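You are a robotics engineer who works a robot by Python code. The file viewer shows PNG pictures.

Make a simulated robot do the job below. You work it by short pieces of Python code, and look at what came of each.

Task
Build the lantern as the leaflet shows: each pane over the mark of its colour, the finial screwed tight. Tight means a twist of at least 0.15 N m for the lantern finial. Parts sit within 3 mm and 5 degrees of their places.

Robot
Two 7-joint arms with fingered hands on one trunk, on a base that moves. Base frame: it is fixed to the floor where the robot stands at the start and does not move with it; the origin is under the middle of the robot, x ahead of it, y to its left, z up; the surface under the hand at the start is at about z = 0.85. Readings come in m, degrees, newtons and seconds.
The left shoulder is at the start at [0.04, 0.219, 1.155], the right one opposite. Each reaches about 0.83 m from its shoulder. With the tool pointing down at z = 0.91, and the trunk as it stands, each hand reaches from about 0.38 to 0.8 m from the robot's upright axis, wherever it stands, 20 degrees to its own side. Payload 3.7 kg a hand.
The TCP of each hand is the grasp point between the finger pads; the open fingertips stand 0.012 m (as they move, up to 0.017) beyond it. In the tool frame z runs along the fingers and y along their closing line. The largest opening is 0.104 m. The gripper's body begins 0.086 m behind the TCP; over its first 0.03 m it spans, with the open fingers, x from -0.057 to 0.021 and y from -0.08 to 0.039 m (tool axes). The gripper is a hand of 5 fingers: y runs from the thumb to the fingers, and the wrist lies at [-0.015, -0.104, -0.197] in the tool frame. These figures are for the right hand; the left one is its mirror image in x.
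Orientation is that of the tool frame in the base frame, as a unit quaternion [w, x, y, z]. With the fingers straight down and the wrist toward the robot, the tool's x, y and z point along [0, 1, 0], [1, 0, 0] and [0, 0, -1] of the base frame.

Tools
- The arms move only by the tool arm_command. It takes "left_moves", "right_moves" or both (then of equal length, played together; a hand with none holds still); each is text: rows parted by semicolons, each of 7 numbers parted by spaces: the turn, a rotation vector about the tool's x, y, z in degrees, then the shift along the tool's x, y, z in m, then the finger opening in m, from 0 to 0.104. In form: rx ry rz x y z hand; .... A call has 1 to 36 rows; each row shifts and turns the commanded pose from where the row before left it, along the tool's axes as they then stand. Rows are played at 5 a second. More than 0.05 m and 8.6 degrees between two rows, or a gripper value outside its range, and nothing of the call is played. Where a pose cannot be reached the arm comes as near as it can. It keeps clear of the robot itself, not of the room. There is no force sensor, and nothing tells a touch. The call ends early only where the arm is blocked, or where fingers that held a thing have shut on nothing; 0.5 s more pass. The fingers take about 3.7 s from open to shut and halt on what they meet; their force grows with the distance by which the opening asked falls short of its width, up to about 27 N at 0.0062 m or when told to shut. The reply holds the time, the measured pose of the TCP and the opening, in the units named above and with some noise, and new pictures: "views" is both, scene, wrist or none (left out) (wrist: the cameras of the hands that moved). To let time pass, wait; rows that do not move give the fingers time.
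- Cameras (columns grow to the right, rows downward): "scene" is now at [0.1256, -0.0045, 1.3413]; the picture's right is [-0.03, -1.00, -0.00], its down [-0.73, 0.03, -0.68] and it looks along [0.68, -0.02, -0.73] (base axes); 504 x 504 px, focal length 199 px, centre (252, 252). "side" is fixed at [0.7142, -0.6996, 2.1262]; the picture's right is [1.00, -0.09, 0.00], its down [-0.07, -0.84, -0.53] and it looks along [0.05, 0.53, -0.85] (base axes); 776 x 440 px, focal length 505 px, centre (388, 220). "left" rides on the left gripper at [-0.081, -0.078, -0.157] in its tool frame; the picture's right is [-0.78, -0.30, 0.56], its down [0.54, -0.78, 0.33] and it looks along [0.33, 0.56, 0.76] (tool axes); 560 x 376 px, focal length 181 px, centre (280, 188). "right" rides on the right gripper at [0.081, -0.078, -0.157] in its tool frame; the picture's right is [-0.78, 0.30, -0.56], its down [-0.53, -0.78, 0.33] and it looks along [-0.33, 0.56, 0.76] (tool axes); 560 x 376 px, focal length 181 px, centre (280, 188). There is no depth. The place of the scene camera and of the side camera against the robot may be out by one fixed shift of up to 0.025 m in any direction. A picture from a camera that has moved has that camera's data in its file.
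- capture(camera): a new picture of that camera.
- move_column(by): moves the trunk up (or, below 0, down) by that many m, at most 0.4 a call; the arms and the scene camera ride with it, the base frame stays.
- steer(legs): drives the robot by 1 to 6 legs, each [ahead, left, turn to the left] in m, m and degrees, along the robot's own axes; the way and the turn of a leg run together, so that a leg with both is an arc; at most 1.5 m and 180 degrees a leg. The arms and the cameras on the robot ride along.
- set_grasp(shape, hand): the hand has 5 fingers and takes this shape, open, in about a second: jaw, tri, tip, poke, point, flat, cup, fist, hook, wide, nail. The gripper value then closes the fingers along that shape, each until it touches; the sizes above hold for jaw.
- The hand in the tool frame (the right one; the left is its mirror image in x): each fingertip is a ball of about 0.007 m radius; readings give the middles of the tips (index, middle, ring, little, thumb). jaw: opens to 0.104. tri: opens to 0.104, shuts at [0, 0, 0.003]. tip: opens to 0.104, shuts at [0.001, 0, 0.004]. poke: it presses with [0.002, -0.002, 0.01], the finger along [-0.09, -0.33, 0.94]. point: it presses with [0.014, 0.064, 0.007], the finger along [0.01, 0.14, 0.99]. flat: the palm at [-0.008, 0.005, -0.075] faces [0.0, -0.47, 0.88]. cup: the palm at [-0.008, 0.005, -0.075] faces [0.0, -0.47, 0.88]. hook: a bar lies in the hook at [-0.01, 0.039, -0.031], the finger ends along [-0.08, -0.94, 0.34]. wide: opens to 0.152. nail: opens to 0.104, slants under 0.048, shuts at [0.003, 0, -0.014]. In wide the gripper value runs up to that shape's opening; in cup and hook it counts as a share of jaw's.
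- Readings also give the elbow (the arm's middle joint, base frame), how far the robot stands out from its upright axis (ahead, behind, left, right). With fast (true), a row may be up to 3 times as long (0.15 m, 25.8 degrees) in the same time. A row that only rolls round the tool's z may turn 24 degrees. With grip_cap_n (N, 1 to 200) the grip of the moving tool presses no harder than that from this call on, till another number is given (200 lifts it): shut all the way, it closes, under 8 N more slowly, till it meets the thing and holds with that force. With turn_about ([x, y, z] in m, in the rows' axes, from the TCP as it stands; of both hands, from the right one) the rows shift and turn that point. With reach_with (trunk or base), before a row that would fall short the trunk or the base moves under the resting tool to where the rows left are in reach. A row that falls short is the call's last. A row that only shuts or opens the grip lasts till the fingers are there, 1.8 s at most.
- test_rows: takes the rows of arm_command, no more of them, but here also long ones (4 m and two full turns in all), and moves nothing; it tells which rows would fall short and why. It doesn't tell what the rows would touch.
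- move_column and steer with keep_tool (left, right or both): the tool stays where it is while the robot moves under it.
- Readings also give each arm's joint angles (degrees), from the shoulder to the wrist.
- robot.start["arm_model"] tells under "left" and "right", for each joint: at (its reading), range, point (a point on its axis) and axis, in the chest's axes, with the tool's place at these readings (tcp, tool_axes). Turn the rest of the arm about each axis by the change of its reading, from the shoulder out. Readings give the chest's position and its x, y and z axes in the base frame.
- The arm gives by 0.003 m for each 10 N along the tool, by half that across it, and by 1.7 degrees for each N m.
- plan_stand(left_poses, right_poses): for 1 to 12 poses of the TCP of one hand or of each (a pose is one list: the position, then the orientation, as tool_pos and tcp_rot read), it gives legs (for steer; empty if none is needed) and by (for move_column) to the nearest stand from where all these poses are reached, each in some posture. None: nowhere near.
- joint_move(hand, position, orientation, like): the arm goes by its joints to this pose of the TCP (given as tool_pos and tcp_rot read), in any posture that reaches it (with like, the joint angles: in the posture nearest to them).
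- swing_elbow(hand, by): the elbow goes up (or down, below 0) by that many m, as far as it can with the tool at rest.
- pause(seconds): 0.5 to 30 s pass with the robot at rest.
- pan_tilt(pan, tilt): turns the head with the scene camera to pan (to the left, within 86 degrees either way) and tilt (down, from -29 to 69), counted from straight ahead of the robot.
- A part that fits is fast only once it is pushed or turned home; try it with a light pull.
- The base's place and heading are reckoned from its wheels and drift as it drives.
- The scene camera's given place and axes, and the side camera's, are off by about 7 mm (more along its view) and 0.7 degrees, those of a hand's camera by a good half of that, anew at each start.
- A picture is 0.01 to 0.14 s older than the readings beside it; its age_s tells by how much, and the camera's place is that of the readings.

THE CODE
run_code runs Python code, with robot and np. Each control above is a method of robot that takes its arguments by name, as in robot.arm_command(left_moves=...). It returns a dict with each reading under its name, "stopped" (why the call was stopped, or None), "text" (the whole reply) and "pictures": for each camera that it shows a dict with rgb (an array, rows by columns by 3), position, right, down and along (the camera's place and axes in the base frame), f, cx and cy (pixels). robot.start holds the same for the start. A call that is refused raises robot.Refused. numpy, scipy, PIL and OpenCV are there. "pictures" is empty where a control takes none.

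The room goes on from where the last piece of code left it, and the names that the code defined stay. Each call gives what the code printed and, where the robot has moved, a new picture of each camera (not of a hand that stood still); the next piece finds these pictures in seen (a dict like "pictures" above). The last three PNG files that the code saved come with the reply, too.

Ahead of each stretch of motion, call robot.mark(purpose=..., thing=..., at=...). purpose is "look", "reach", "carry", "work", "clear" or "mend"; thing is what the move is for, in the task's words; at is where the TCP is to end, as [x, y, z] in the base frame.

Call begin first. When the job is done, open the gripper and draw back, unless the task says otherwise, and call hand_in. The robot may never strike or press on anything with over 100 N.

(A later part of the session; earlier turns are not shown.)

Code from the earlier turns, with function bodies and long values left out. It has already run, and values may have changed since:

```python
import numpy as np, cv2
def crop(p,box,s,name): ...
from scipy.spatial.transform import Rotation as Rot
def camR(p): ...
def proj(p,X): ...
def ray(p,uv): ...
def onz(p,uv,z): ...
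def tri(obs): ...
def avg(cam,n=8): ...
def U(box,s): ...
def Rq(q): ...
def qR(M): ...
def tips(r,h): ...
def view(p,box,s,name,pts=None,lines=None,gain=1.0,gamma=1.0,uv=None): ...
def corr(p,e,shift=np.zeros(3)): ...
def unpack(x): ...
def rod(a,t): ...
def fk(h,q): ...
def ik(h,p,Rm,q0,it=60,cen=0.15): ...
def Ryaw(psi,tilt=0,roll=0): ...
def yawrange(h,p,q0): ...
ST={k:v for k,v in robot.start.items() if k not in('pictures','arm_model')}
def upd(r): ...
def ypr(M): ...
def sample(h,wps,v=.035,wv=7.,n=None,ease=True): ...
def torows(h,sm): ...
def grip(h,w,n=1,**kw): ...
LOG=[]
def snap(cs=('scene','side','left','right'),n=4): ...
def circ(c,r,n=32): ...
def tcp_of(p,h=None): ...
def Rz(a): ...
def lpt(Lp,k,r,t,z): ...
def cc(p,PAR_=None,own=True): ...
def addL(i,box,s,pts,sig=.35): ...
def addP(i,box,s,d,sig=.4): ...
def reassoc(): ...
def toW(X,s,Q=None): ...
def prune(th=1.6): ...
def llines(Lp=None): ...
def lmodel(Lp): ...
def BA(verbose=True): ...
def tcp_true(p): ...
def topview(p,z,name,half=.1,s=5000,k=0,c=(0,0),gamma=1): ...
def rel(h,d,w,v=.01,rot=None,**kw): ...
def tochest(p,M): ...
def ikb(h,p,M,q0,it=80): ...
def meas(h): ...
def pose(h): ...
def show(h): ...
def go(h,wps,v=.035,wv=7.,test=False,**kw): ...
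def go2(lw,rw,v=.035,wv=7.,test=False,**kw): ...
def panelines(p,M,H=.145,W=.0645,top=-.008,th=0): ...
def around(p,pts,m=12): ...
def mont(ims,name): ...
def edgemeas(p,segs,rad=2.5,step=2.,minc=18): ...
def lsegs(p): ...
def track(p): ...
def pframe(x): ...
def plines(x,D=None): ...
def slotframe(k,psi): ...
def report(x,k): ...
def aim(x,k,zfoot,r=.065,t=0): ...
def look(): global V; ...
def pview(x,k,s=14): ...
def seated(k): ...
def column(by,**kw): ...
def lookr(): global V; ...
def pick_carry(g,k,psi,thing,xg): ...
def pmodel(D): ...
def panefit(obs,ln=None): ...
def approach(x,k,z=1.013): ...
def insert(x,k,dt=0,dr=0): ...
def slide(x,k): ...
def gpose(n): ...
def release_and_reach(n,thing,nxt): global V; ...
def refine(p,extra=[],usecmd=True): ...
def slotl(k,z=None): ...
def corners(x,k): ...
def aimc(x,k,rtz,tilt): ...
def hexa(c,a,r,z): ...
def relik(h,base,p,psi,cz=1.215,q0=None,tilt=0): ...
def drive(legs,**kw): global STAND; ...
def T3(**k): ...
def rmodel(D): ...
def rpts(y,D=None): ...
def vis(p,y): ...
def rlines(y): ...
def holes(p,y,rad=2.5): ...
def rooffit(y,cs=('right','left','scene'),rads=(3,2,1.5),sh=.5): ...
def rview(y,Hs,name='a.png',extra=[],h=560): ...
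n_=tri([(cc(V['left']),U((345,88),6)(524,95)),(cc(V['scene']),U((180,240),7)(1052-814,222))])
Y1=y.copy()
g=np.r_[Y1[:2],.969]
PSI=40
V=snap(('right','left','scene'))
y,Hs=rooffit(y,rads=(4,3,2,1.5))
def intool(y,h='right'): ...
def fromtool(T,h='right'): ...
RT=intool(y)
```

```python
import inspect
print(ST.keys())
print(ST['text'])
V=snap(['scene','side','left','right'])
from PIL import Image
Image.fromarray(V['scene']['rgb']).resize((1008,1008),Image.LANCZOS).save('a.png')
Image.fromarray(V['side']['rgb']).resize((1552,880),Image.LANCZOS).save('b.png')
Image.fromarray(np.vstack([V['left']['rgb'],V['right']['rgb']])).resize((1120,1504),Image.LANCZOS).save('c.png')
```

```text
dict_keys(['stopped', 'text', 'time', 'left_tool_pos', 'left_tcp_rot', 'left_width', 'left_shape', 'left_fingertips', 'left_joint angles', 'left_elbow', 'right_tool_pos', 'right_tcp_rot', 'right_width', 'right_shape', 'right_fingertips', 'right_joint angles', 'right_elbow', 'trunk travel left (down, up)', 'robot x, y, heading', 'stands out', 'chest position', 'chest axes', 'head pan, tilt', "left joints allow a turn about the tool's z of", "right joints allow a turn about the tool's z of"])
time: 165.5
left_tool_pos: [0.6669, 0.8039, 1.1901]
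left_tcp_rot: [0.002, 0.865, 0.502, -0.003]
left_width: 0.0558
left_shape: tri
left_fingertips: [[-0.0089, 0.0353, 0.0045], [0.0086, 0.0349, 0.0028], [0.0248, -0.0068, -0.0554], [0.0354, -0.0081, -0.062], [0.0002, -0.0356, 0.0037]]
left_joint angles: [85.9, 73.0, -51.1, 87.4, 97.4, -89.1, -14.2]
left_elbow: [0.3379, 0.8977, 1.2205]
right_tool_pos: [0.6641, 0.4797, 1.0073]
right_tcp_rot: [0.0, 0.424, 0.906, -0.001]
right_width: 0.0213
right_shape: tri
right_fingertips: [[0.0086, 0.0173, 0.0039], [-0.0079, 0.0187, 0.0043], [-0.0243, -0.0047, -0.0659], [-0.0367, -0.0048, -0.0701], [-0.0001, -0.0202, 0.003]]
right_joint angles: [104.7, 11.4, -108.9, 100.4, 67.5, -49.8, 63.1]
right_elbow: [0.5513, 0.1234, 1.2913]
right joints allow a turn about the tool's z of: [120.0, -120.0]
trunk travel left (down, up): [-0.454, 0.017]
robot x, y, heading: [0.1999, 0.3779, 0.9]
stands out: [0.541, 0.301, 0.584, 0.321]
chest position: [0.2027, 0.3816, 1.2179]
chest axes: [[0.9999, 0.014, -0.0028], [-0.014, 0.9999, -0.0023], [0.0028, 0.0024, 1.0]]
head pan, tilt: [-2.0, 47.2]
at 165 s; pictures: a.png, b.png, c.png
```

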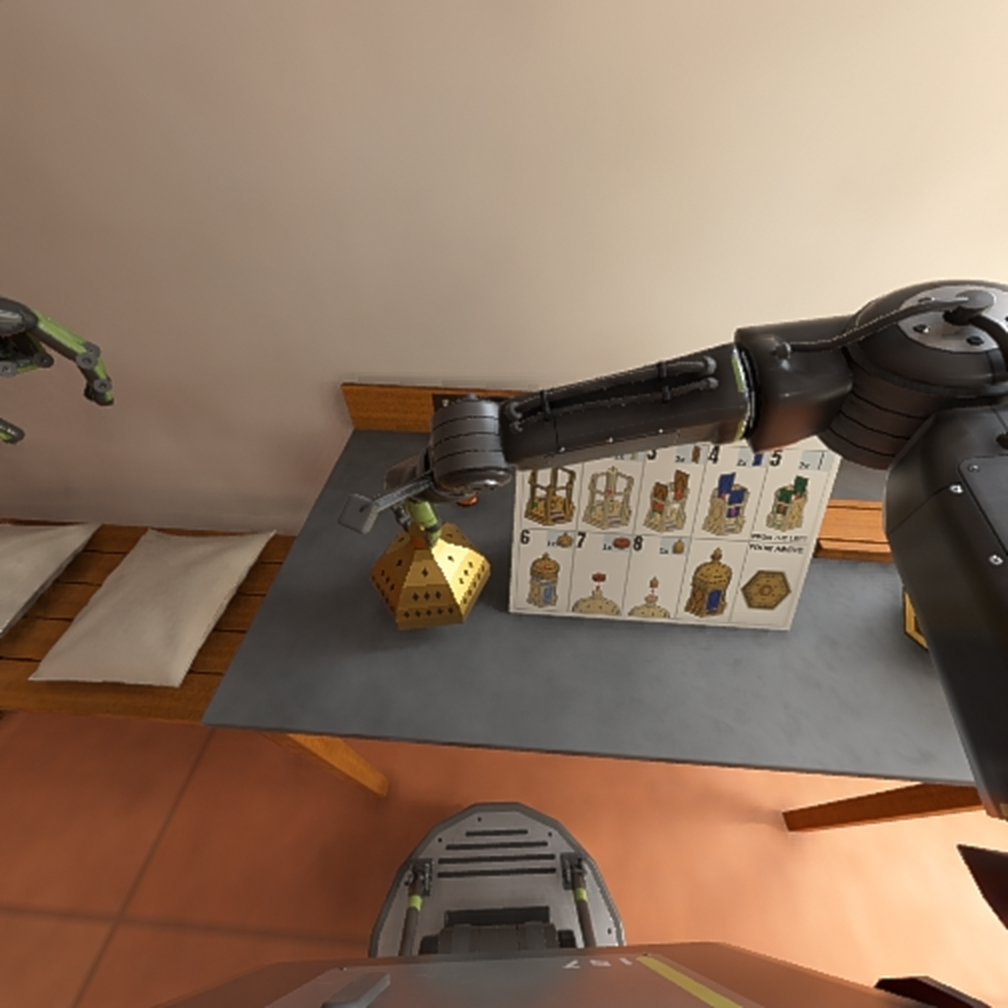

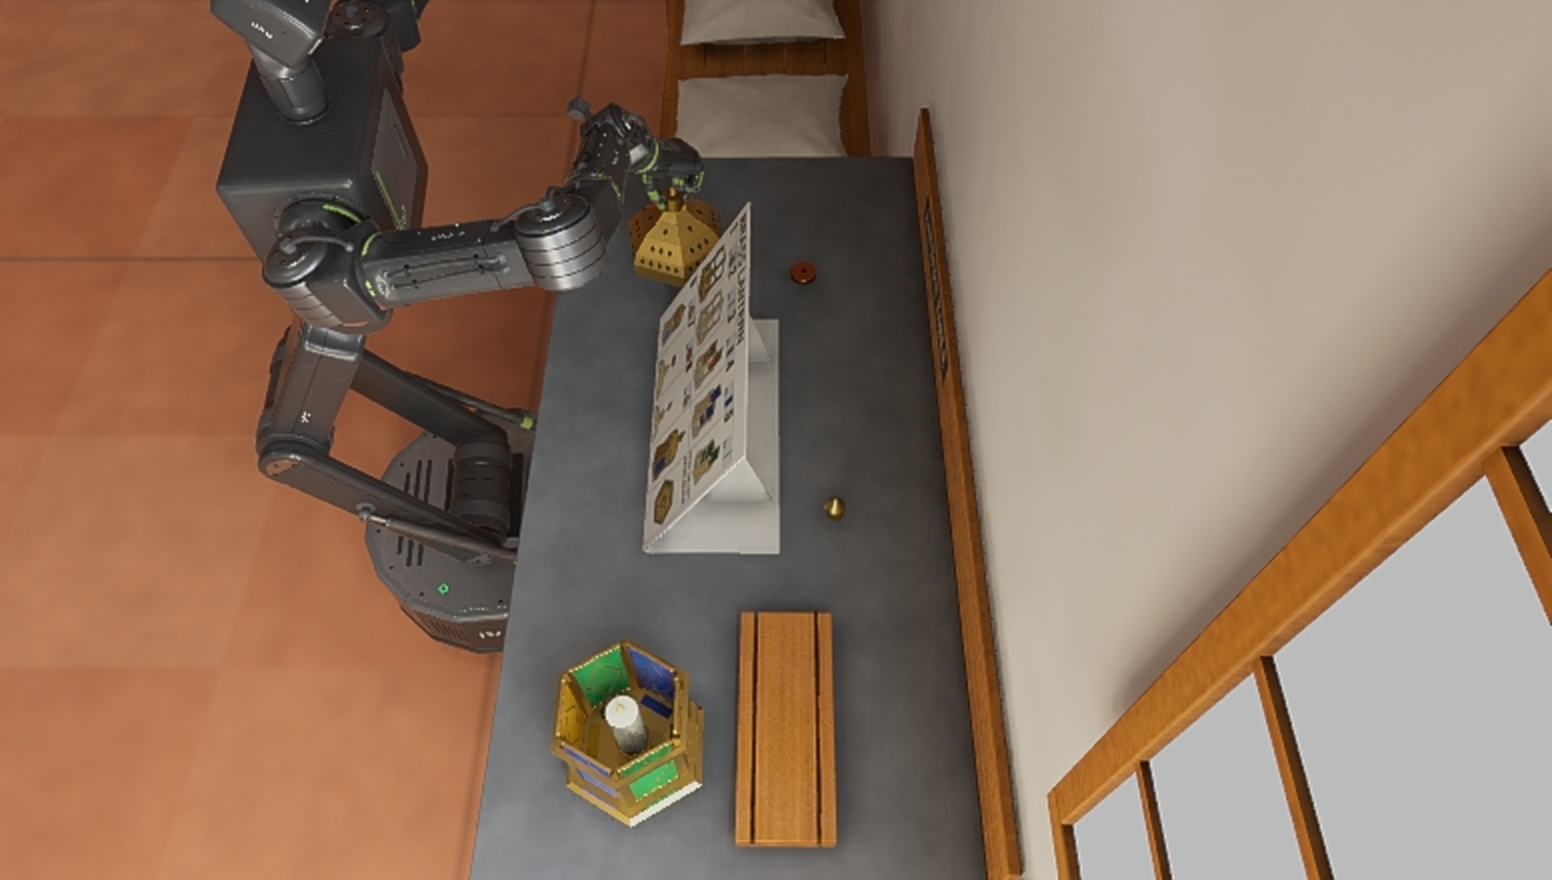

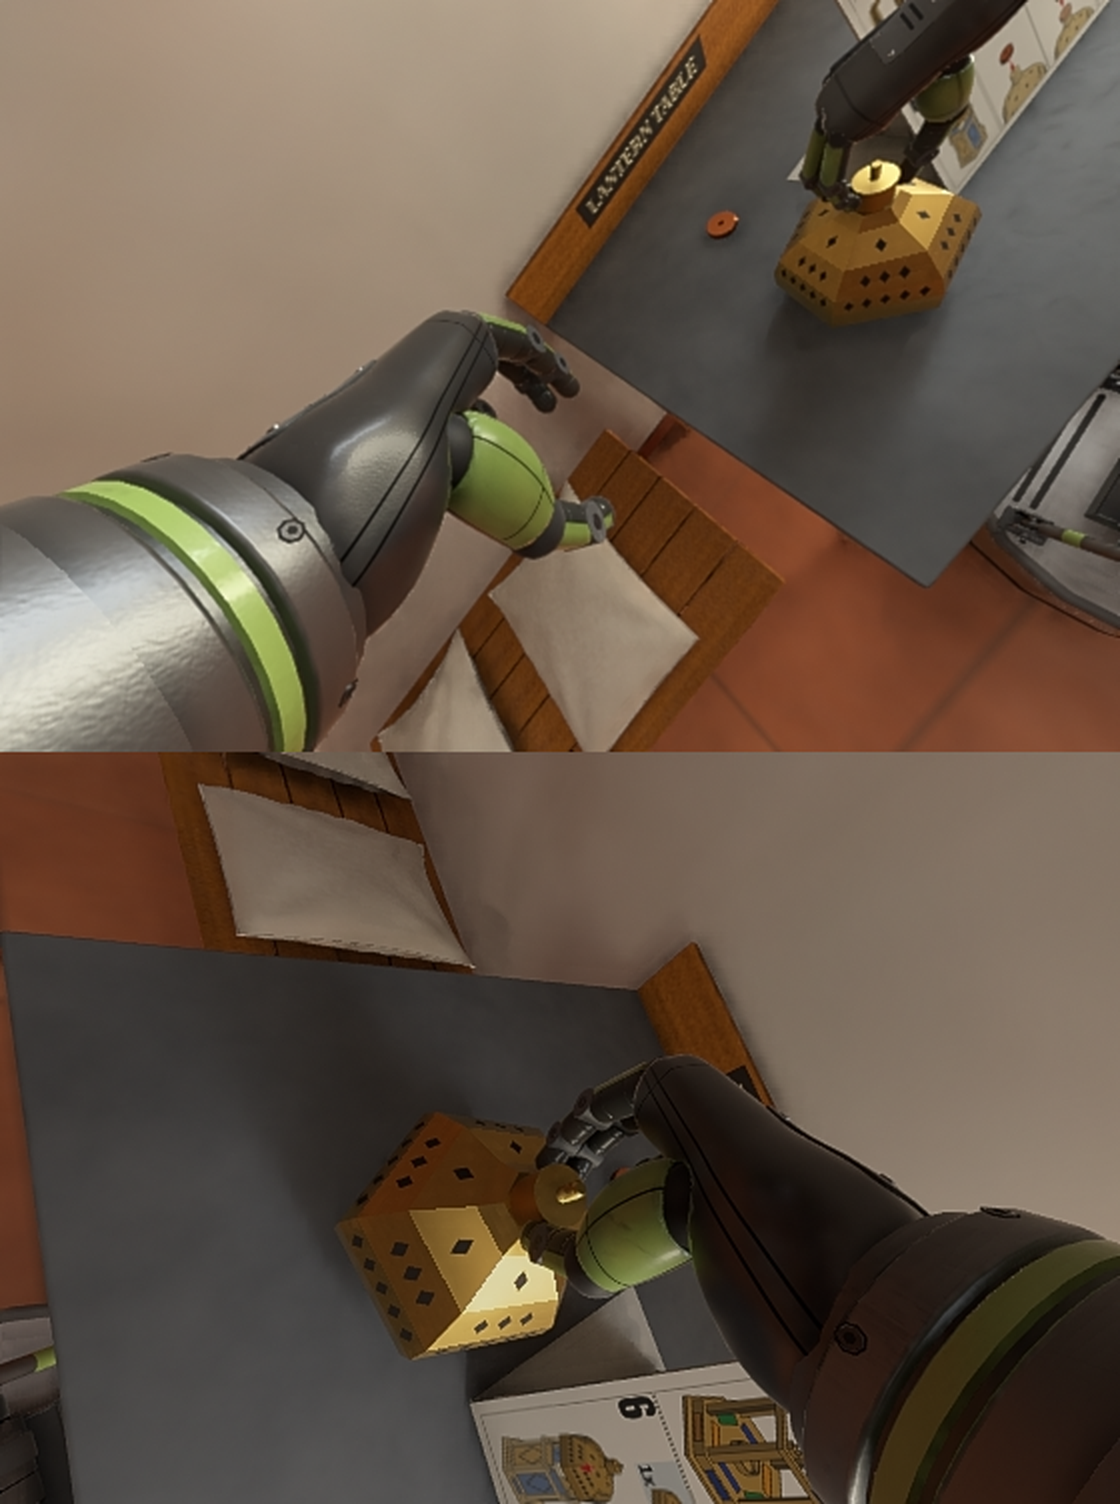

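```python
rw=[((0.655,0.478,1.09),Ryaw(39),0.018),((0.615,0.42,1.17),Ryaw(36),0.018),((0.60,0.21,1.175),Ryaw(30),0.018)]
print(go('right',rw,v=.025,test=True))
lw=[((0.80,0.60,1.10),Ryaw(-37),0.062),((0.862,0.452,0.95),Ryaw(-40),0.062)]
print(go('left',lw,test=True))
s=V['side']; RG=np.array([.8661,.4397,.865])
print(proj(cc(s),RG),proj(cc(V['left']),RG))
a=view(cc(s),around(cc(s),[RG],14),24,None); b=view(cc(V['left']),around(cc(V['left']),[RG],14),24,None)
mont([a,b],'a.png')
```

```text
every row is in reach
right fingertips at the last pose, as now bent (base frame): [[0.611, 0.226, 1.17], [0.621, 0.212, 1.17], [0.609, 0.186, 1.24], [0.615, 0.176, 1.244], [0.583, 0.2, 1.171]]
every row is in reach
left fingertips at the last pose, as now bent (base frame): [[0.883, 0.423, 0.946], [0.894, 0.436, 0.947], [0.872, 0.476, 1.006], [0.879, 0.485, 1.012], [0.834, 0.475, 0.947]]
[[401.847  133.6916]] [[361.2779 110.6407]]
at 165 s; pictures: scene, side, a.png
```

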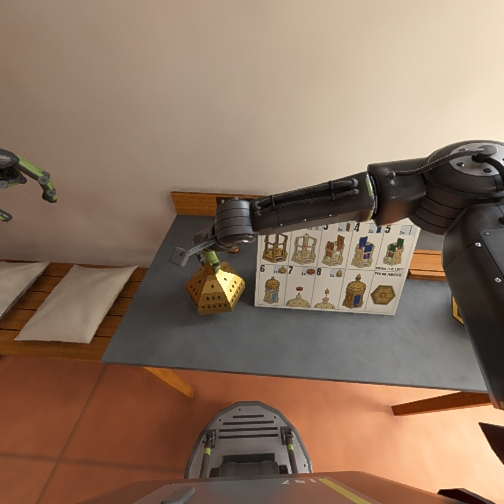

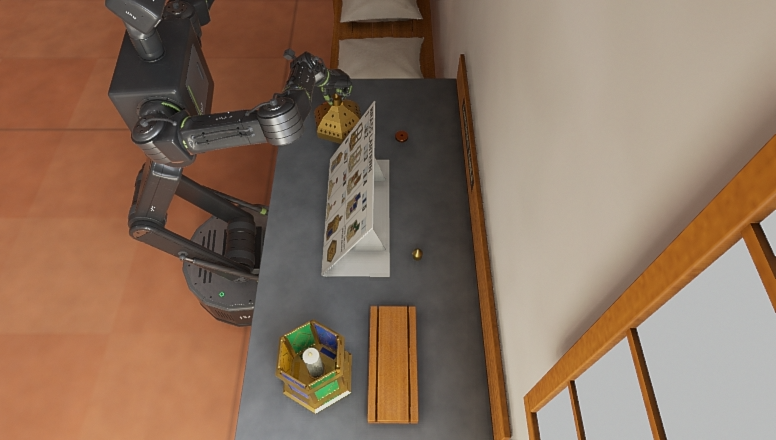

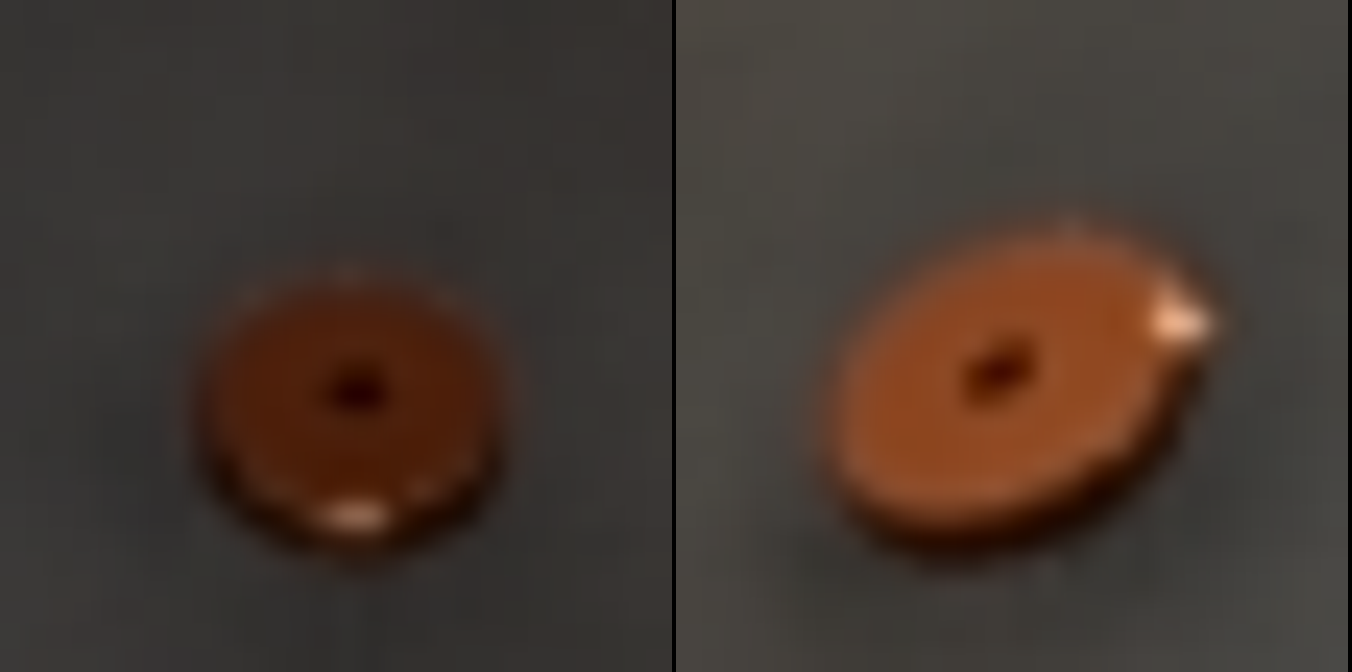

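```python
robot.mark(purpose='carry',thing='roof',at=[.579,-.334,1.122])
go('right',rw,v=.025)
robot.mark(purpose='reach',thing='red ring',at=[.866,.44,.865])
go('left',lw)
V=snap()
y=fromtool(RT,'right'); y,Hs=rooffit(y,('right','scene'))
L_=cc(V['left'])
print(proj(L_,RG))
view(L_,around(L_,[RG],45),10,'a.png',pts=[RG])
S_=cc(V['scene']);print(proj(S_,RG));view(S_,around(S_,[RG],45),10,'b.png',pts=[RG])
print(around(L_,[RG],45),around(S_,[RG],45))
```

```text
right [0.5982 0.2101 1.1747] err mm [-1.8  0.1 -0.3] ypr [29.98 -0.19  0.08] w 0.0222 q [127.1, 62.7, -98.5, 126.3, 96.2, -69.3, 37.8] t 169.7
left [0.8622 0.4513 0.9508] err mm [ 0.2 -0.7  0.8] ypr [-40.01   0.19   0.09] w 0.0595 q [73.6, 16.6, -68.0, 54.3, 72.0, -57.6, -8.1] t 173.9
roof [0.5967 0.2083 1.1818] ypr [-3.3117 -0.0624  0.7945] {'right': 25, 'scene': 29} mad 0.0685240850254506 shifts [-0.1757  0.2314 -0.0748 -0.2065]
[[319.4076 225.6446]]
[[232.1101 247.7686]]
(274, 180, 364, 270) (187, 202, 277, 292)
at 174 s; pictures: scene, right, left, side, a.png, b.png
```

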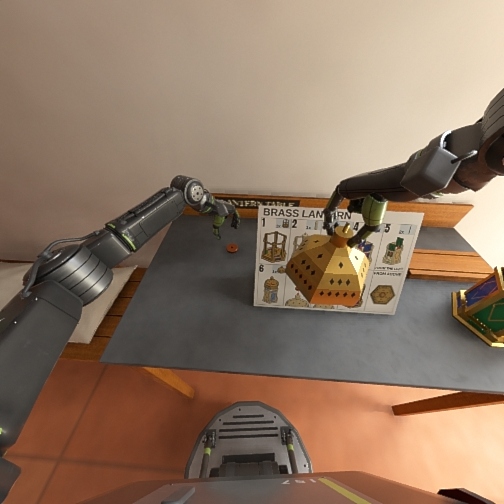

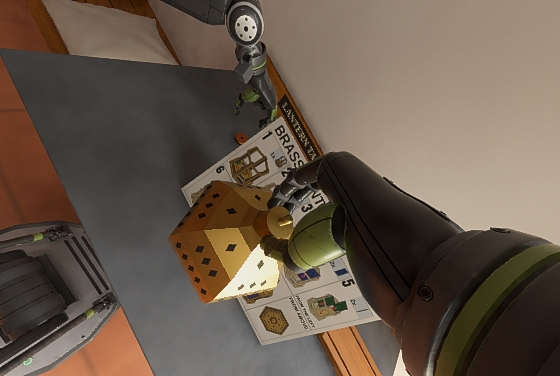

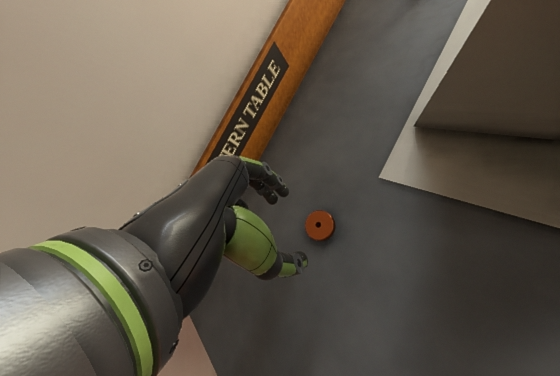

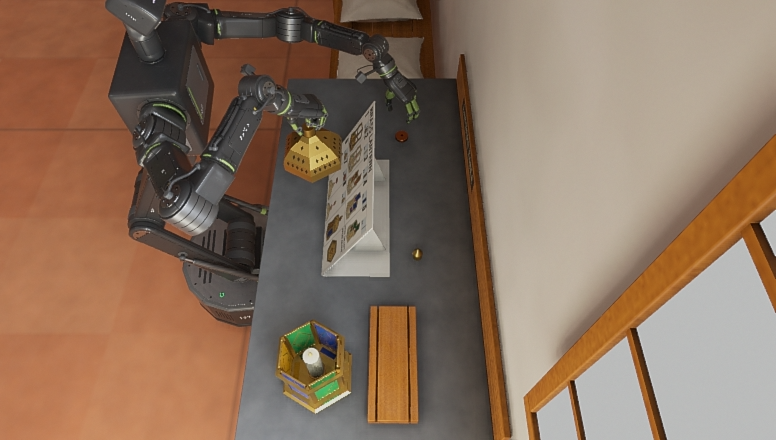

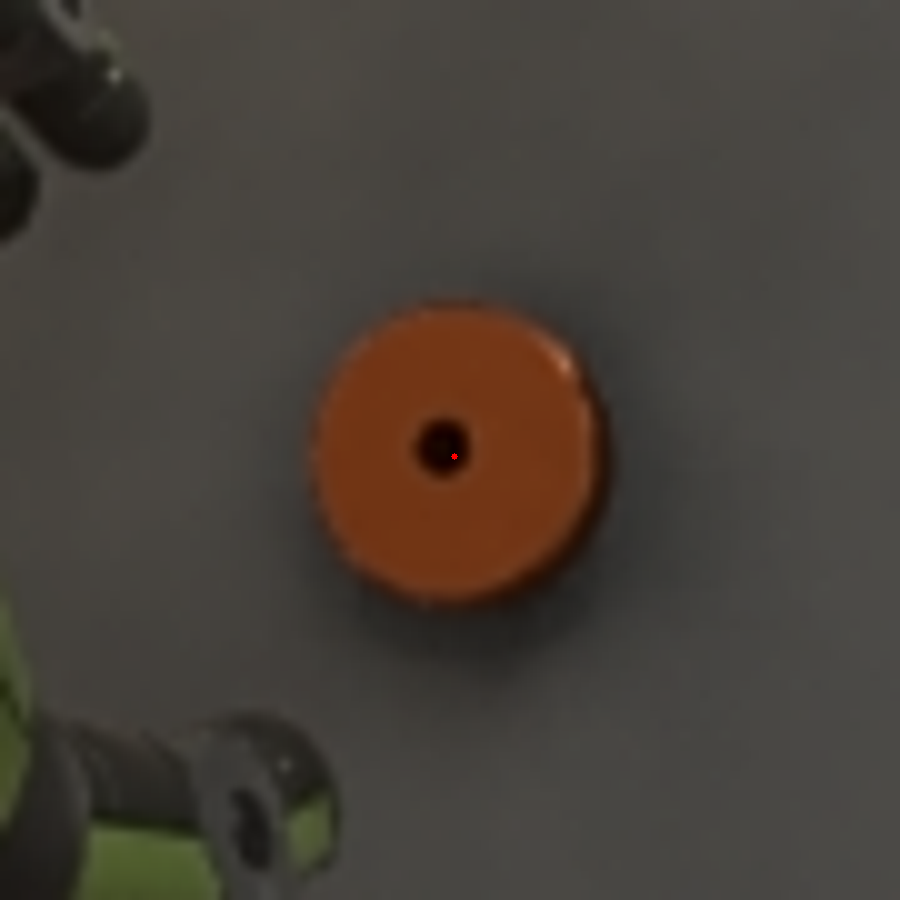

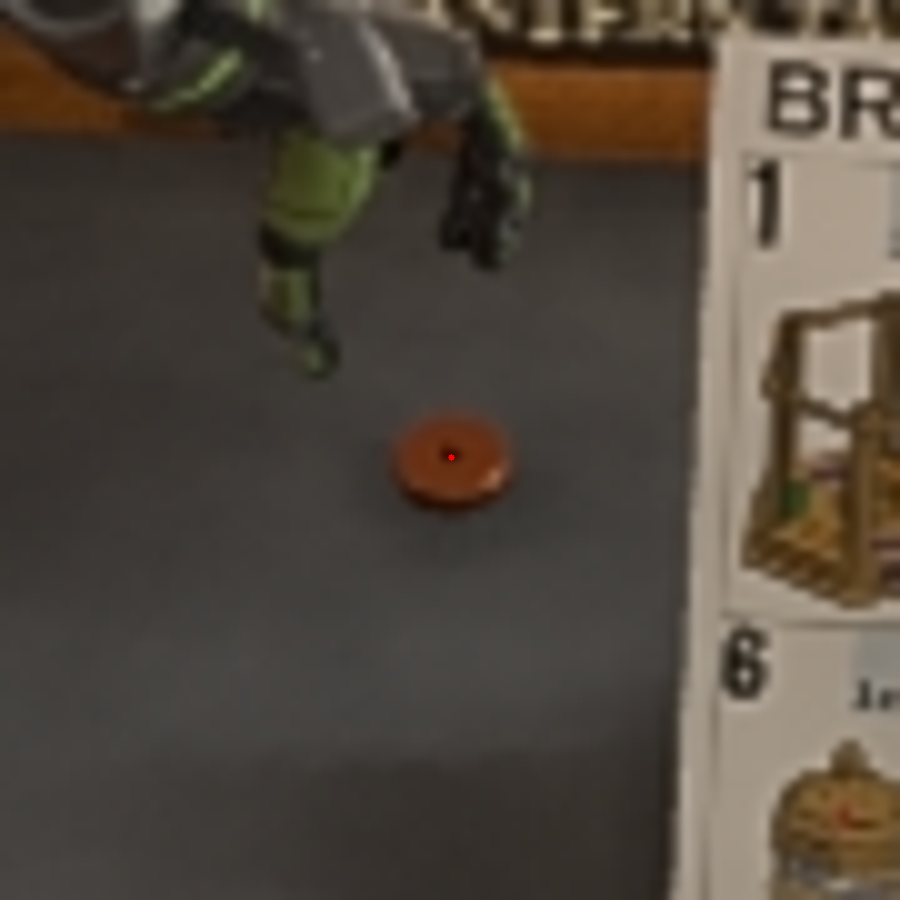

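```python
prevL=[p for p in LOG if p['cam']=='left'][-2]
obs=[(L_,(318.3,224.7)),(cc(prevL),(360.4,111.4)),(S_,(232.2,247.3))]
print(tri(obs)); print(tri(obs[:2]))
for z in (.861,.863,.865,.867): print(z,onz(L_,(318.3,224.7),z))
c=onz(L_,(318.3,224.7),.864)
ims=[view(C,around(C,[c],m),s_,None,lines=[circ(c-[0,0,.002],.022),circ(c-[0,0,.009],.022),circ(c,.004)],gamma=.7) for C,m,s_ in((L_,22,14),(cc(prevL),11,28),(S_,11,28))]
mont(ims,'a.png')
print(ST['left_fingertips'],ST['right_fingertips'])
```

```text
(array([0.8701, 0.4397, 0.8619]), [array([-0.4,  0.2]), array([-0.1, -0.3]), array([0. , 0.3])])
(array([0.8707, 0.4391, 0.8597]), [array([0., 0.]), array([-0., -0.])])
0.861 [0.8701 0.4391 0.861 ]
0.863 [0.8692 0.4391 0.863 ]
0.865 [0.8682 0.4391 0.865 ]
0.867 [0.8673 0.4391 0.867 ]
[[-0.0093, 0.0371, 0.004], [0.0089, 0.0377, 0.0033], [0.0248, -0.0068, -0.0554], [0.0354, -0.0081, -0.062], [-0.0002, -0.039, 0.0027]] [[0.0086, 0.0173, 0.0039], [-0.009, 0.017, 0.0039], [-0.0243, -0.0047, -0.0659], [-0.0367, -0.0048, -0.0701], [0.0002, -0.0221, 0.0025]]
at 174 s; pictures: a.png
```

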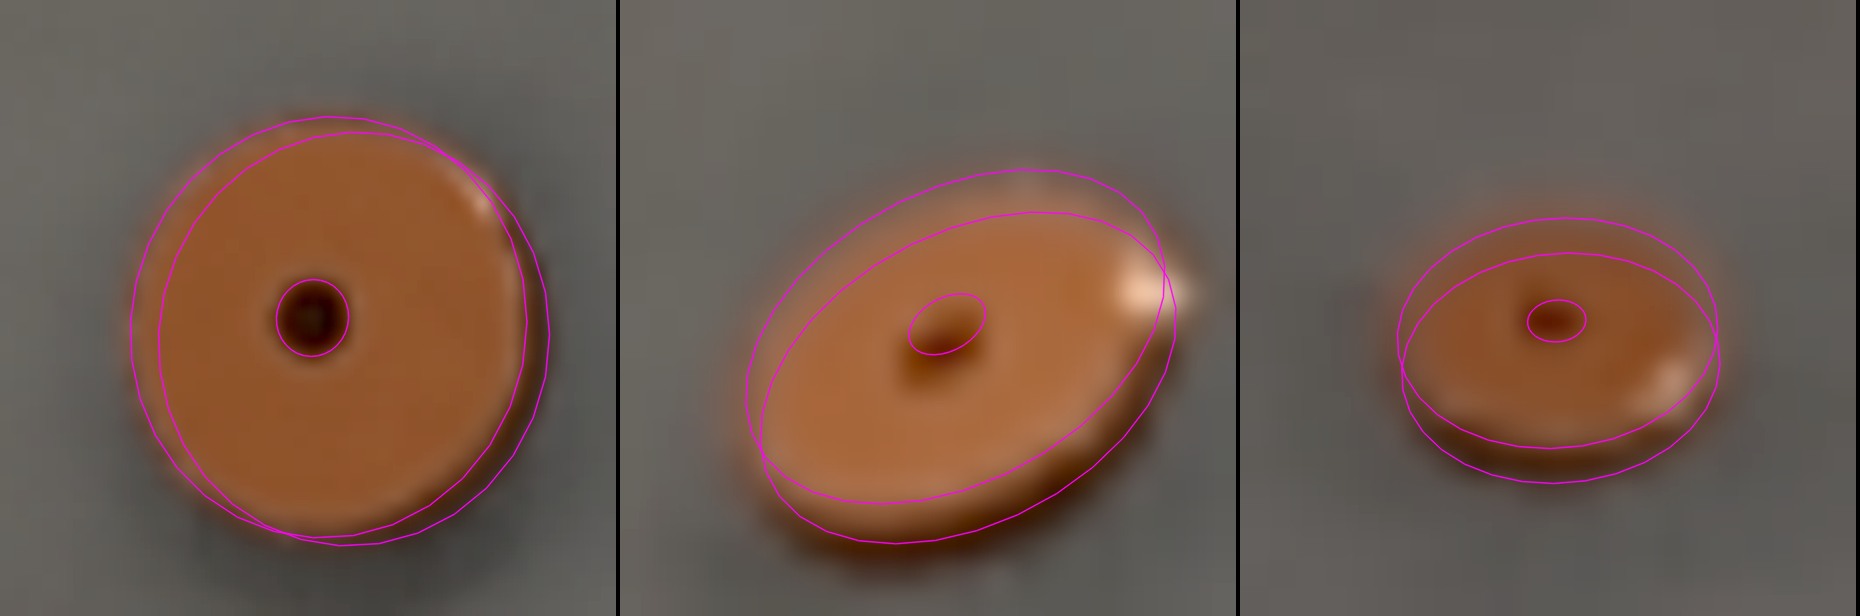

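```python
RG=np.array([.8697,.4391,.862])
go('left',[((.8697,.4391,.915),Ryaw(-40),.0595),((.8697,.4391,.880),Ryaw(-40),.0595,.012)],v=.02)
V=snap(('left','scene'));L2=cc(V['left'])
bx=around(L2,[RG],55);print(bx)
view(L2,bx,8,'a.png',lines=[circ(RG-[0,0,.002],.022),circ(RG,.004)],pts=tips(ST,'left')[[0,1,4]],gamma=.7)
def darkc(C,u0,r=6):
    im=C['rgb'].astype(float)[...,0];u=np.array(u0,float)
    for it in range(4):
        yy,xx=np.mgrid[:im.shape[0],:im.shape[1]];m=(xx+.5-u[0])**2+(yy+.5-u[1])**2<r*r
        hi=np.percentile(im[m],80);lo=im[m].min();w=np.clip((hi-im)/(hi-lo)-.25,0,.5)*m
        u=np.array([(w*(xx+.5)).sum(),(w*(yy+.5)).sum()])/w.sum()
    return u
u2=darkc(L2,proj(L2,RG)[0],7);u1=darkc(L_,(318.3,224.7),5);print(u1,u2)
print(tri([(L2,u2),(L_,u1),obs[1],obs[2]]),onz(L2,u2,.862))
```

```text
left [0.869  0.4397 0.8804] err mm [-0.7  0.6  0.4] ypr [-39.89   0.32   0.05] w 0.0589 q [68.4, 10.5, -67.5, 43.1, 71.3, -50.3, -14.9] t 175.8
(239, 169, 349, 279)
[318.3557 224.7893] [294.2466 225.9808]
(array([0.8697, 0.4399, 0.8622]), [array([-0. , -0.5]), array([-0.4,  0.4]), array([-0. , -0.3]), array([-0.1,  0.3])]) [0.8695 0.4404 0.862 ]
at 176 s; pictures: scene, left, side, a.png
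```

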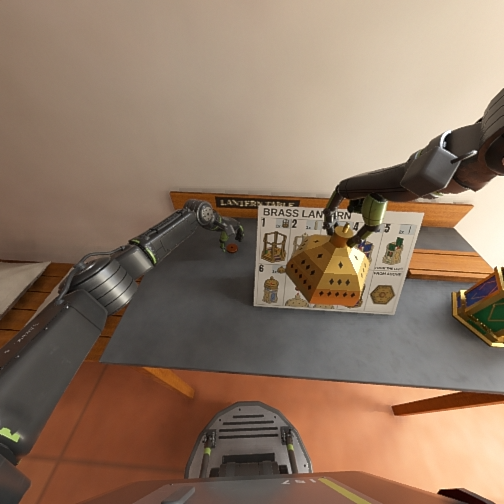

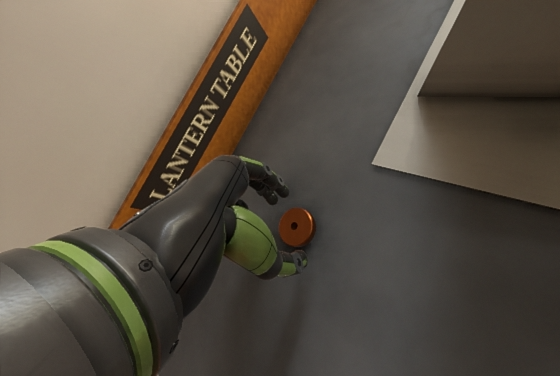

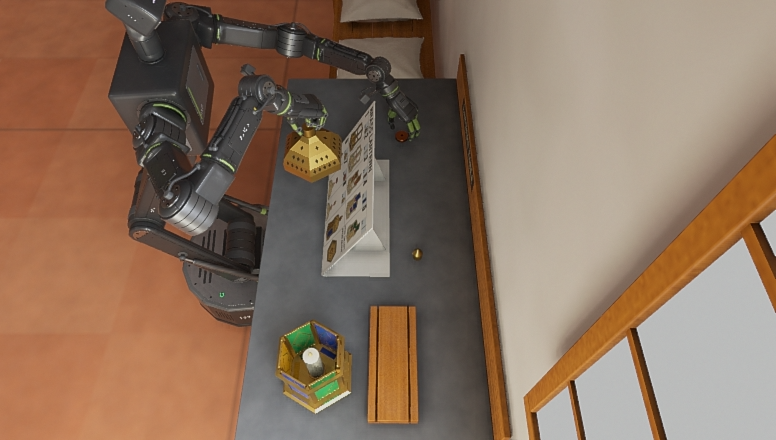

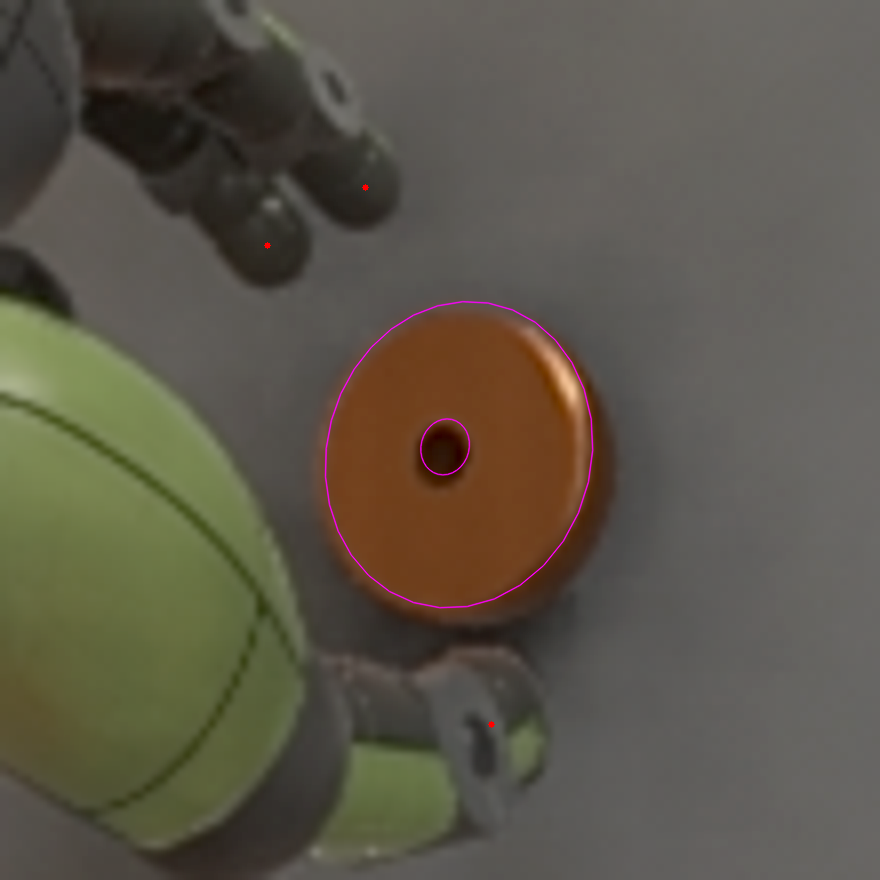

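```python
go('left',[((.8702,.4392,.8628),Ryaw(-40),.054)],v=.006)
print(ST['left_fingertips'])
V=snap(('left',));print(tcp_of(V['left'])[0])
```

```text
left [0.871  0.4394 0.8639] err mm [0.8 0.2 1.1] ypr [-39.74   0.22   0.06] w 0.053 q [67.3, 8.9, -67.0, 39.5, 71.7, -48.6, -17.7] t 177.2
[[-0.0089, 0.0337, 0.0045], [0.0086, 0.0344, 0.0043], [0.0248, -0.0068, -0.0554], [0.0366, -0.0078, -0.0613], [-0.0006, -0.0351, 0.0036]]
[0.8712 0.4391 0.8646]
at 177 s; pictures: scene, left, side
```

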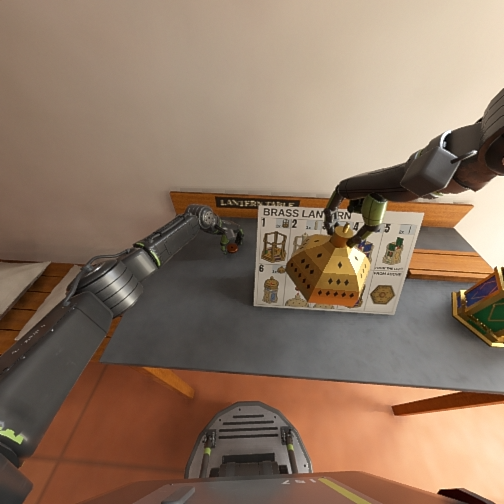

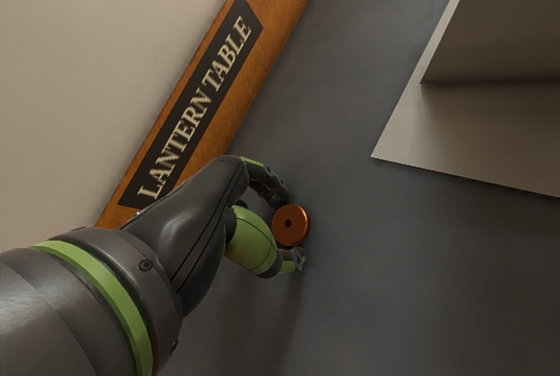

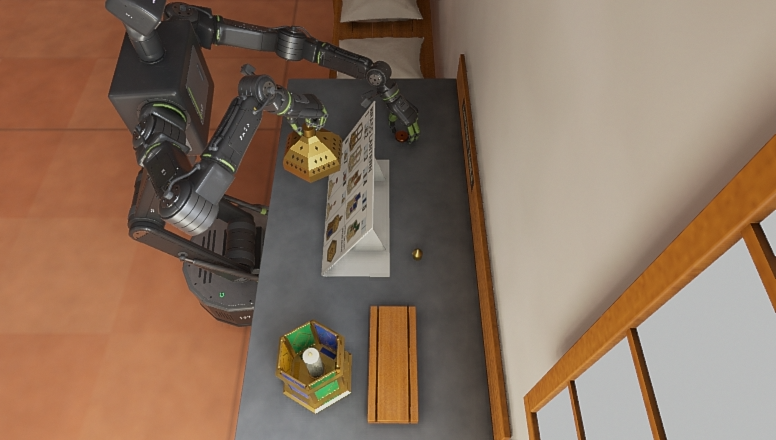

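```python
grip('left',.034,2,grip_cap_n=8)
V=snap(('left',));La=cc(V['left'])
robot.mark(purpose='carry',thing='red ring',at=[.579,-.334,1.142])
go('left',[((.8702,.4392,.895),Ryaw(-40),.034)],v=.008)
print(ST['left_fingertips'])
V=snap(('left','scene','side'));Lb=cc(V['left'])
bx=(245,178,335,268)
mont([view(La,bx,8,None,gamma=.7),view(Lb,bx,8,None,gamma=.7)],'a.png')
print(darkc(La,(288,222),7),darkc(Lb,(288,222),7))
```

```text
left [0.8711 0.4393 0.8637] err mm [0.9 0.1 0.9] ypr [-39.73   0.19   0.07] w 0.0398 q [67.3, 8.9, -67.0, 39.6, 71.7, -48.5, -17.6] t 178.9
[[-0.0086, 0.0265, 0.0041], [0.0082, 0.0251, 0.0027], [0.0255, -0.007, -0.0625], [0.0359, -0.0081, -0.0674], [-0.0006, -0.0271, 0.0013]]
left [0.8703 0.4388 0.8949] err mm [ 0.1 -0.4 -0.1] ypr [-39.89   0.28   0.13] w 0.038 q [69.3, 11.1, -66.8, 44.9, 70.4, -52.2, -13.5] t 180.4
[[-0.0086, 0.0265, 0.0041], [0.0082, 0.0251, 0.0027], [0.0252, -0.0045, -0.0646], [0.0368, -0.0059, -0.0698], [0.0002, -0.0271, 0.003]]
[287.5552 222.4839] [287.5828 222.8128]
at 180 s; pictures: scene, left, side, a.png
```

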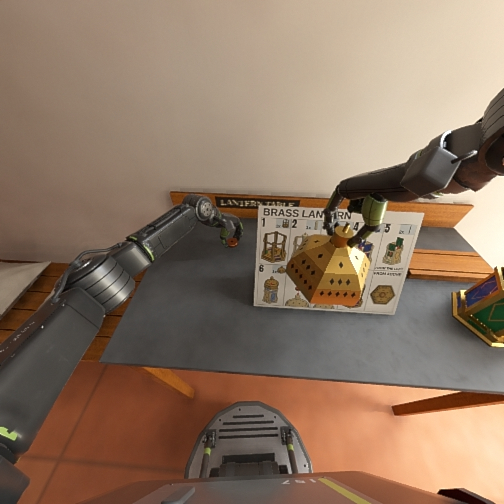

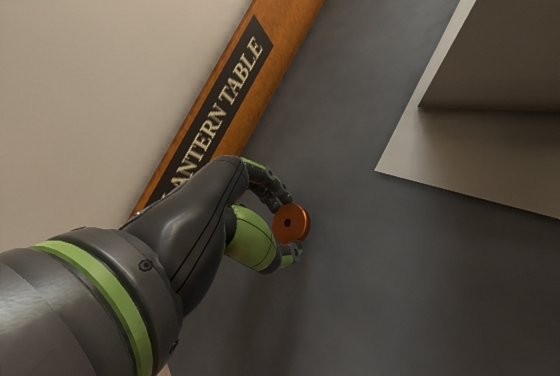

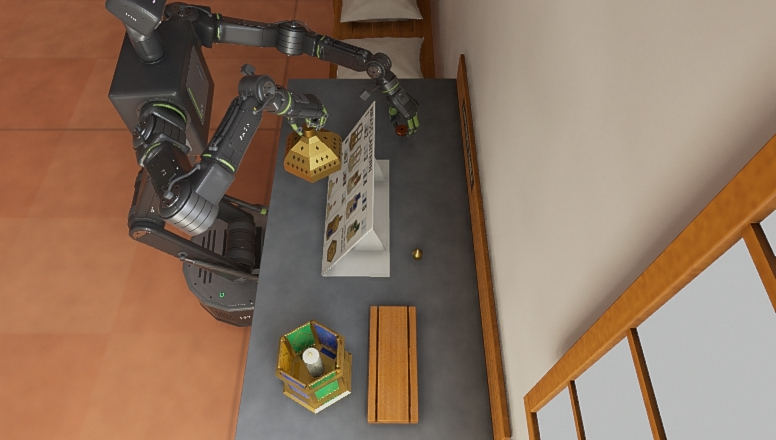

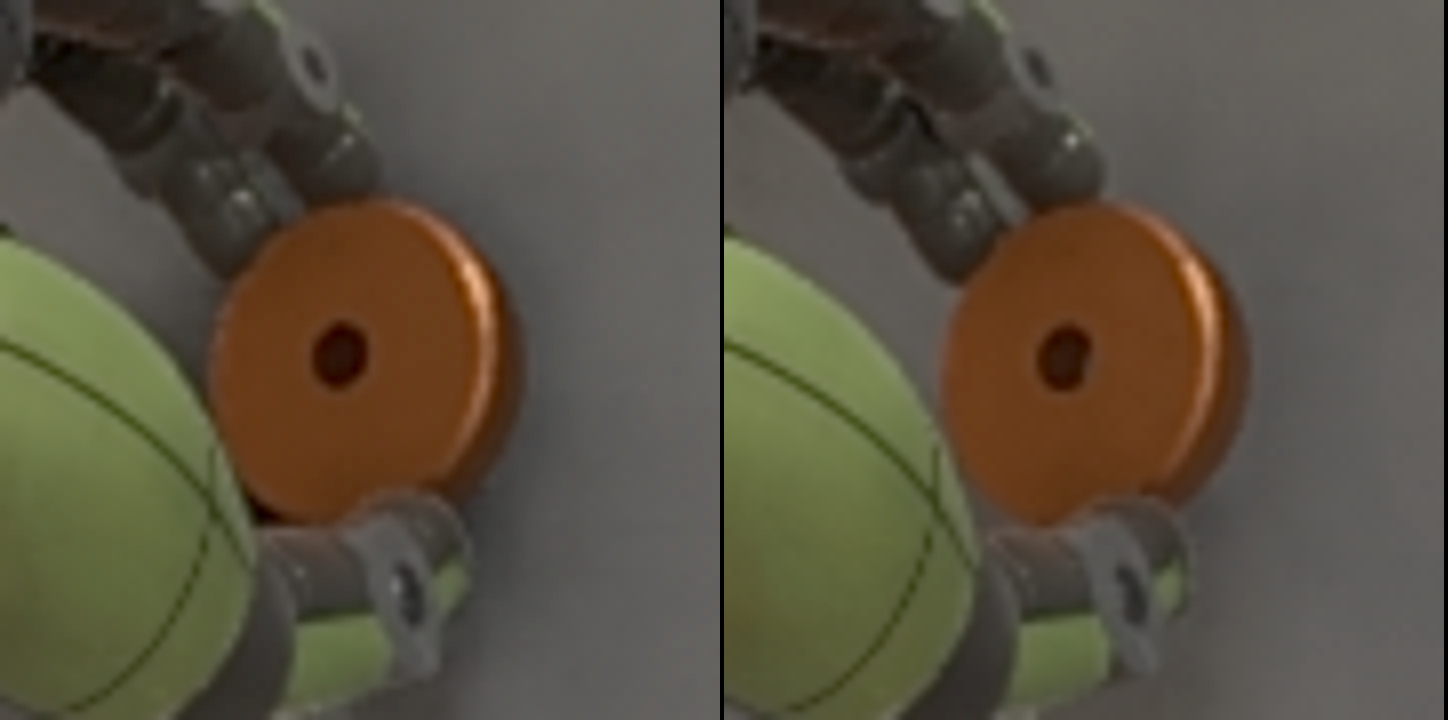

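```python
print(ST['left_elbow'],ST['right_elbow'],ST['chest position'])
am=robot.start['arm_model']
print(am['right'])
print(relik('left',(.2,.378,.9),(.8702,.4392,.895),-40))
print(relik('right',(.2,.378,.9),(.6,.21,1.175),30))
```

```text
[0.5345, 0.6462, 1.1139] [0.3781, -0.11, 1.3118] [0.2028, 0.3763, 1.2153]
{'at': [92.44, 51.28, -45.93, 94.74, -110.35, 106.38, -147.74], 'range': [[-66.0, 170.0], [-23.0, 147.0], [-147.0, 147.0], [2.0, 144.0], [-164.0, 164.0], [-115.0, 115.0], [-172.0, 172.0]], 'point': [[0.037, -0.1497, 0.0008], [0.037, -0.2182, 0.0009], [0.0964, -0.2924, 0.0036], [0.2457, -0.4567, 0.0244], [0.3036, -0.4234, 0.0932], [0.3982, -0.3213, 0.2355], [0.4315, -0.3214, 0.1917]], 'axis': [[0.0, -1.0, 0.0008], [0.0451, -0.0008, -0.999], [0.6248, -0.7802, 0.0289], [-0.5746, -0.4344, 0.6936], [0.4752, 0.513, 0.7149], [-0.4249, 0.8452, -0.324], [0.6051, -0.001, -0.7961]], 'slides': [False, False, False, False, False, False, False], 'tcp': [0.5034, -0.3065, 0.0387], 'tool_axes': [[0.0, 1.0, -0.0012], [1.0, 0.0, 0.0042], [0.0042, -0.0012, -1.0]]}
(np.float64(0.0), 33, [72, 11, -73, 43, 77, -49, -14], 'elbow', array([0.53, 0.64, 1.12]))
(np.float64(0.0), 18, [113, 62, -83, 125, 93, -76, 38], 'elbow', array([ 0.39, -0.11,  1.28]))
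at 180 s; pictures: none, as the robot has not moved
```

```python
def wik(h,base,p,M,q0,cz=1.215,it=40):
    N=Rz(base[2]).T;o=np.array([base[0]+.003,base[1],cz])
    q,e,m,ps=ik(h,N@(np.array(p)-o),N@M,q0,it);return q,e,m,ps@N+o
def segd(P,A,B):
    P=np.atleast_2d(P);d=B-A;t=np.clip((P-A)@d/(d@d),0,1);return np.linalg.norm(P-A-t[:,None]*d,axis=1).min()
LC=np.array([.5789,-.3337])
LEAF=np.r_[np.linspace([.592,-.062,.855],[.741,-.075,1.118],20),np.linspace([.741,-.075,1.118],[.774,.343,1.118],20)]
LANT=np.r_[[[*LC,1.146]],circ(np.r_[LC,1.14],.022),circ(np.r_[LC,1.08],.06),circ(np.r_[LC,1.03],.088)]
qr0=np.array(ST['right_joint angles']);ql0=np.array(ST['left_joint angles'])
def evalstand(b):
    q=qr0;q,e,m,ps=wik('right',b,np.r_[LC,1.122],Ryaw(30),q,it=80);out=['roof',round(e,3),int(m)];qq=q
    rng=[]
    for sgn in(-1,1):
        q=qq;last=30
        for a in range(30,30+sgn*200,sgn*10):
            q,e,m,ps=wik('right',b,np.r_[LC,1.16],Ryaw(a),q,it=20)
            if e>.001 or m<3:break
            last=a
        rng.append(last)
    out+=['yaw',rng]
    q=qq
    for p,a in(((.75,-.25,1.18),50),((.866,-.1,1.0),65),((.866,-.0214,.875),65)):q,e,m,ps=wik('right',b,p,Ryaw(a),q)
    out+=['fin',round(e,3),int(m),'q4',int(q[3]),np.round(ps[3],2),'leaf %.3f'%segd(LEAF,ps[3],ps[5]),'lant %.3f'%min(segd(LANT,ps[3],ps[5]),segd(LANT,ps[1],ps[3]))]
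    q,e,m,ps=wik('left',b,np.r_[LC,1.142],Ryaw(-50),ql0,it=120)
    out+=['ring',round(e,3),int(m),int(q[3]),'leaf %.3f'%segd(LEAF,ps[3],ps[5])]
    print(b,*out)
for b in [(.139,-.173,0),(.255,-.16,0),(.2,-.12,20),(.24,-.08,0),(.23,-.04,0),(.21,0,0),(.23,0,0),(.21,.04,0),(.22,0,-10),(.25,0,-10),(.25,.04,-10),(.25,.04,-20),(.18,0,10),(.18,.04,10)]:evalstand(b)
```

```text
(0.139, -0.173, 0) roof 0.0 22 yaw [-120, 150] fin 0.134 2 q4 4 [ 0.45 -0.26  1.13] leaf 0.084 lant 0.059 ring 0.0 25 87 leaf 0.304
(0.255, -0.16, 0) roof 0.017 2 yaw [30, 180] fin 0.017 2 q4 5 [ 0.57 -0.25  1.14] leaf 0.098 lant 0.059 ring 0.0 23 105 leaf 0.267
(0.2, -0.12, 20) roof 0.015 2 yaw [30, 140] fin 0.0 45 q4 47 [ 0.62 -0.31  1.12] leaf 0.105 lant 0.004 ring 0.047 2 73 leaf 0.329
(0.24, -0.08, 0) roof 0.0 6 yaw [0, 150] fin 0.0 19 q4 29 [ 0.58 -0.26  1.12] leaf 0.093 lant 0.046 ring 0.0 9 86 leaf 0.289
(0.23, -0.04, 0) roof 0.0 12 yaw [-120, 130] fin 0.0 24 q4 30 [ 0.57 -0.24  1.12] leaf 0.089 lant 0.052 ring 0.0 2 74 leaf 0.302
(0.21, 0, 0) roof 0.0 20 yaw [-60, 120] fin 0.0 11 q4 13 [ 0.56 -0.18  1.14] leaf 0.070 lant 0.108 ring 0.087 2 60 leaf 0.299
(0.23, 0, 0) roof 0.0 16 yaw [-40, 120] fin 0.0 30 q4 36 [ 0.57 -0.24  1.12] leaf 0.088 lant 0.051 ring 0.083 2 64 leaf 0.298
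(0.21, 0.04, 0) roof 0.0 25 yaw [-40, 110] fin 0.0 21 q4 23 [ 0.55 -0.19  1.13] leaf 0.072 lant 0.099 ring 0.171 2 51 leaf 0.291
(0.22, 0, -10) roof 0.0 24 yaw [-140, 120] fin 0.034 13 q4 21 [ 0.53 -0.2   1.13] leaf 0.070 lant 0.089 ring 0.0 5 70 leaf 0.283
(0.25, 0, -10) roof 0.0 19 yaw [-130, 130] fin 0.0 11 q4 16 [ 0.56 -0.19  1.13] leaf 0.073 lant 0.099 ring 0.0 4 74 leaf 0.274
(0.25, 0.04, -10) roof 0.0 24 yaw [-140, 120] fin 0.0 19 q4 24 [ 0.56 -0.19  1.13] leaf 0.074 lant 0.093 ring 0.063 2 62 leaf 0.280
(0.25, 0.04, -20) roof 0.0 31 yaw [-150, 120] fin 0.037 2 q4 4 [ 0.52 -0.15  1.14] leaf 0.070 lant 0.133 ring 0.0 7 71 leaf 0.255
(0.18, 0, 10) roof 0.0 20 yaw [-30, 110] fin 0.0 25 q4 27 [ 0.56 -0.21  1.13] leaf 0.080 lant 0.076 ring 0.196 2 51 leaf 0.303
(0.18, 0.04, 10) roof 0.0 25 yaw [-40, 100] fin 0.0 29 q4 31 [ 0.56 -0.21  1.12] leaf 0.078 lant 0.082 ring 0.268 2 45 leaf 0.307
at 180 s; pictures: none, as the robot has not moved
```

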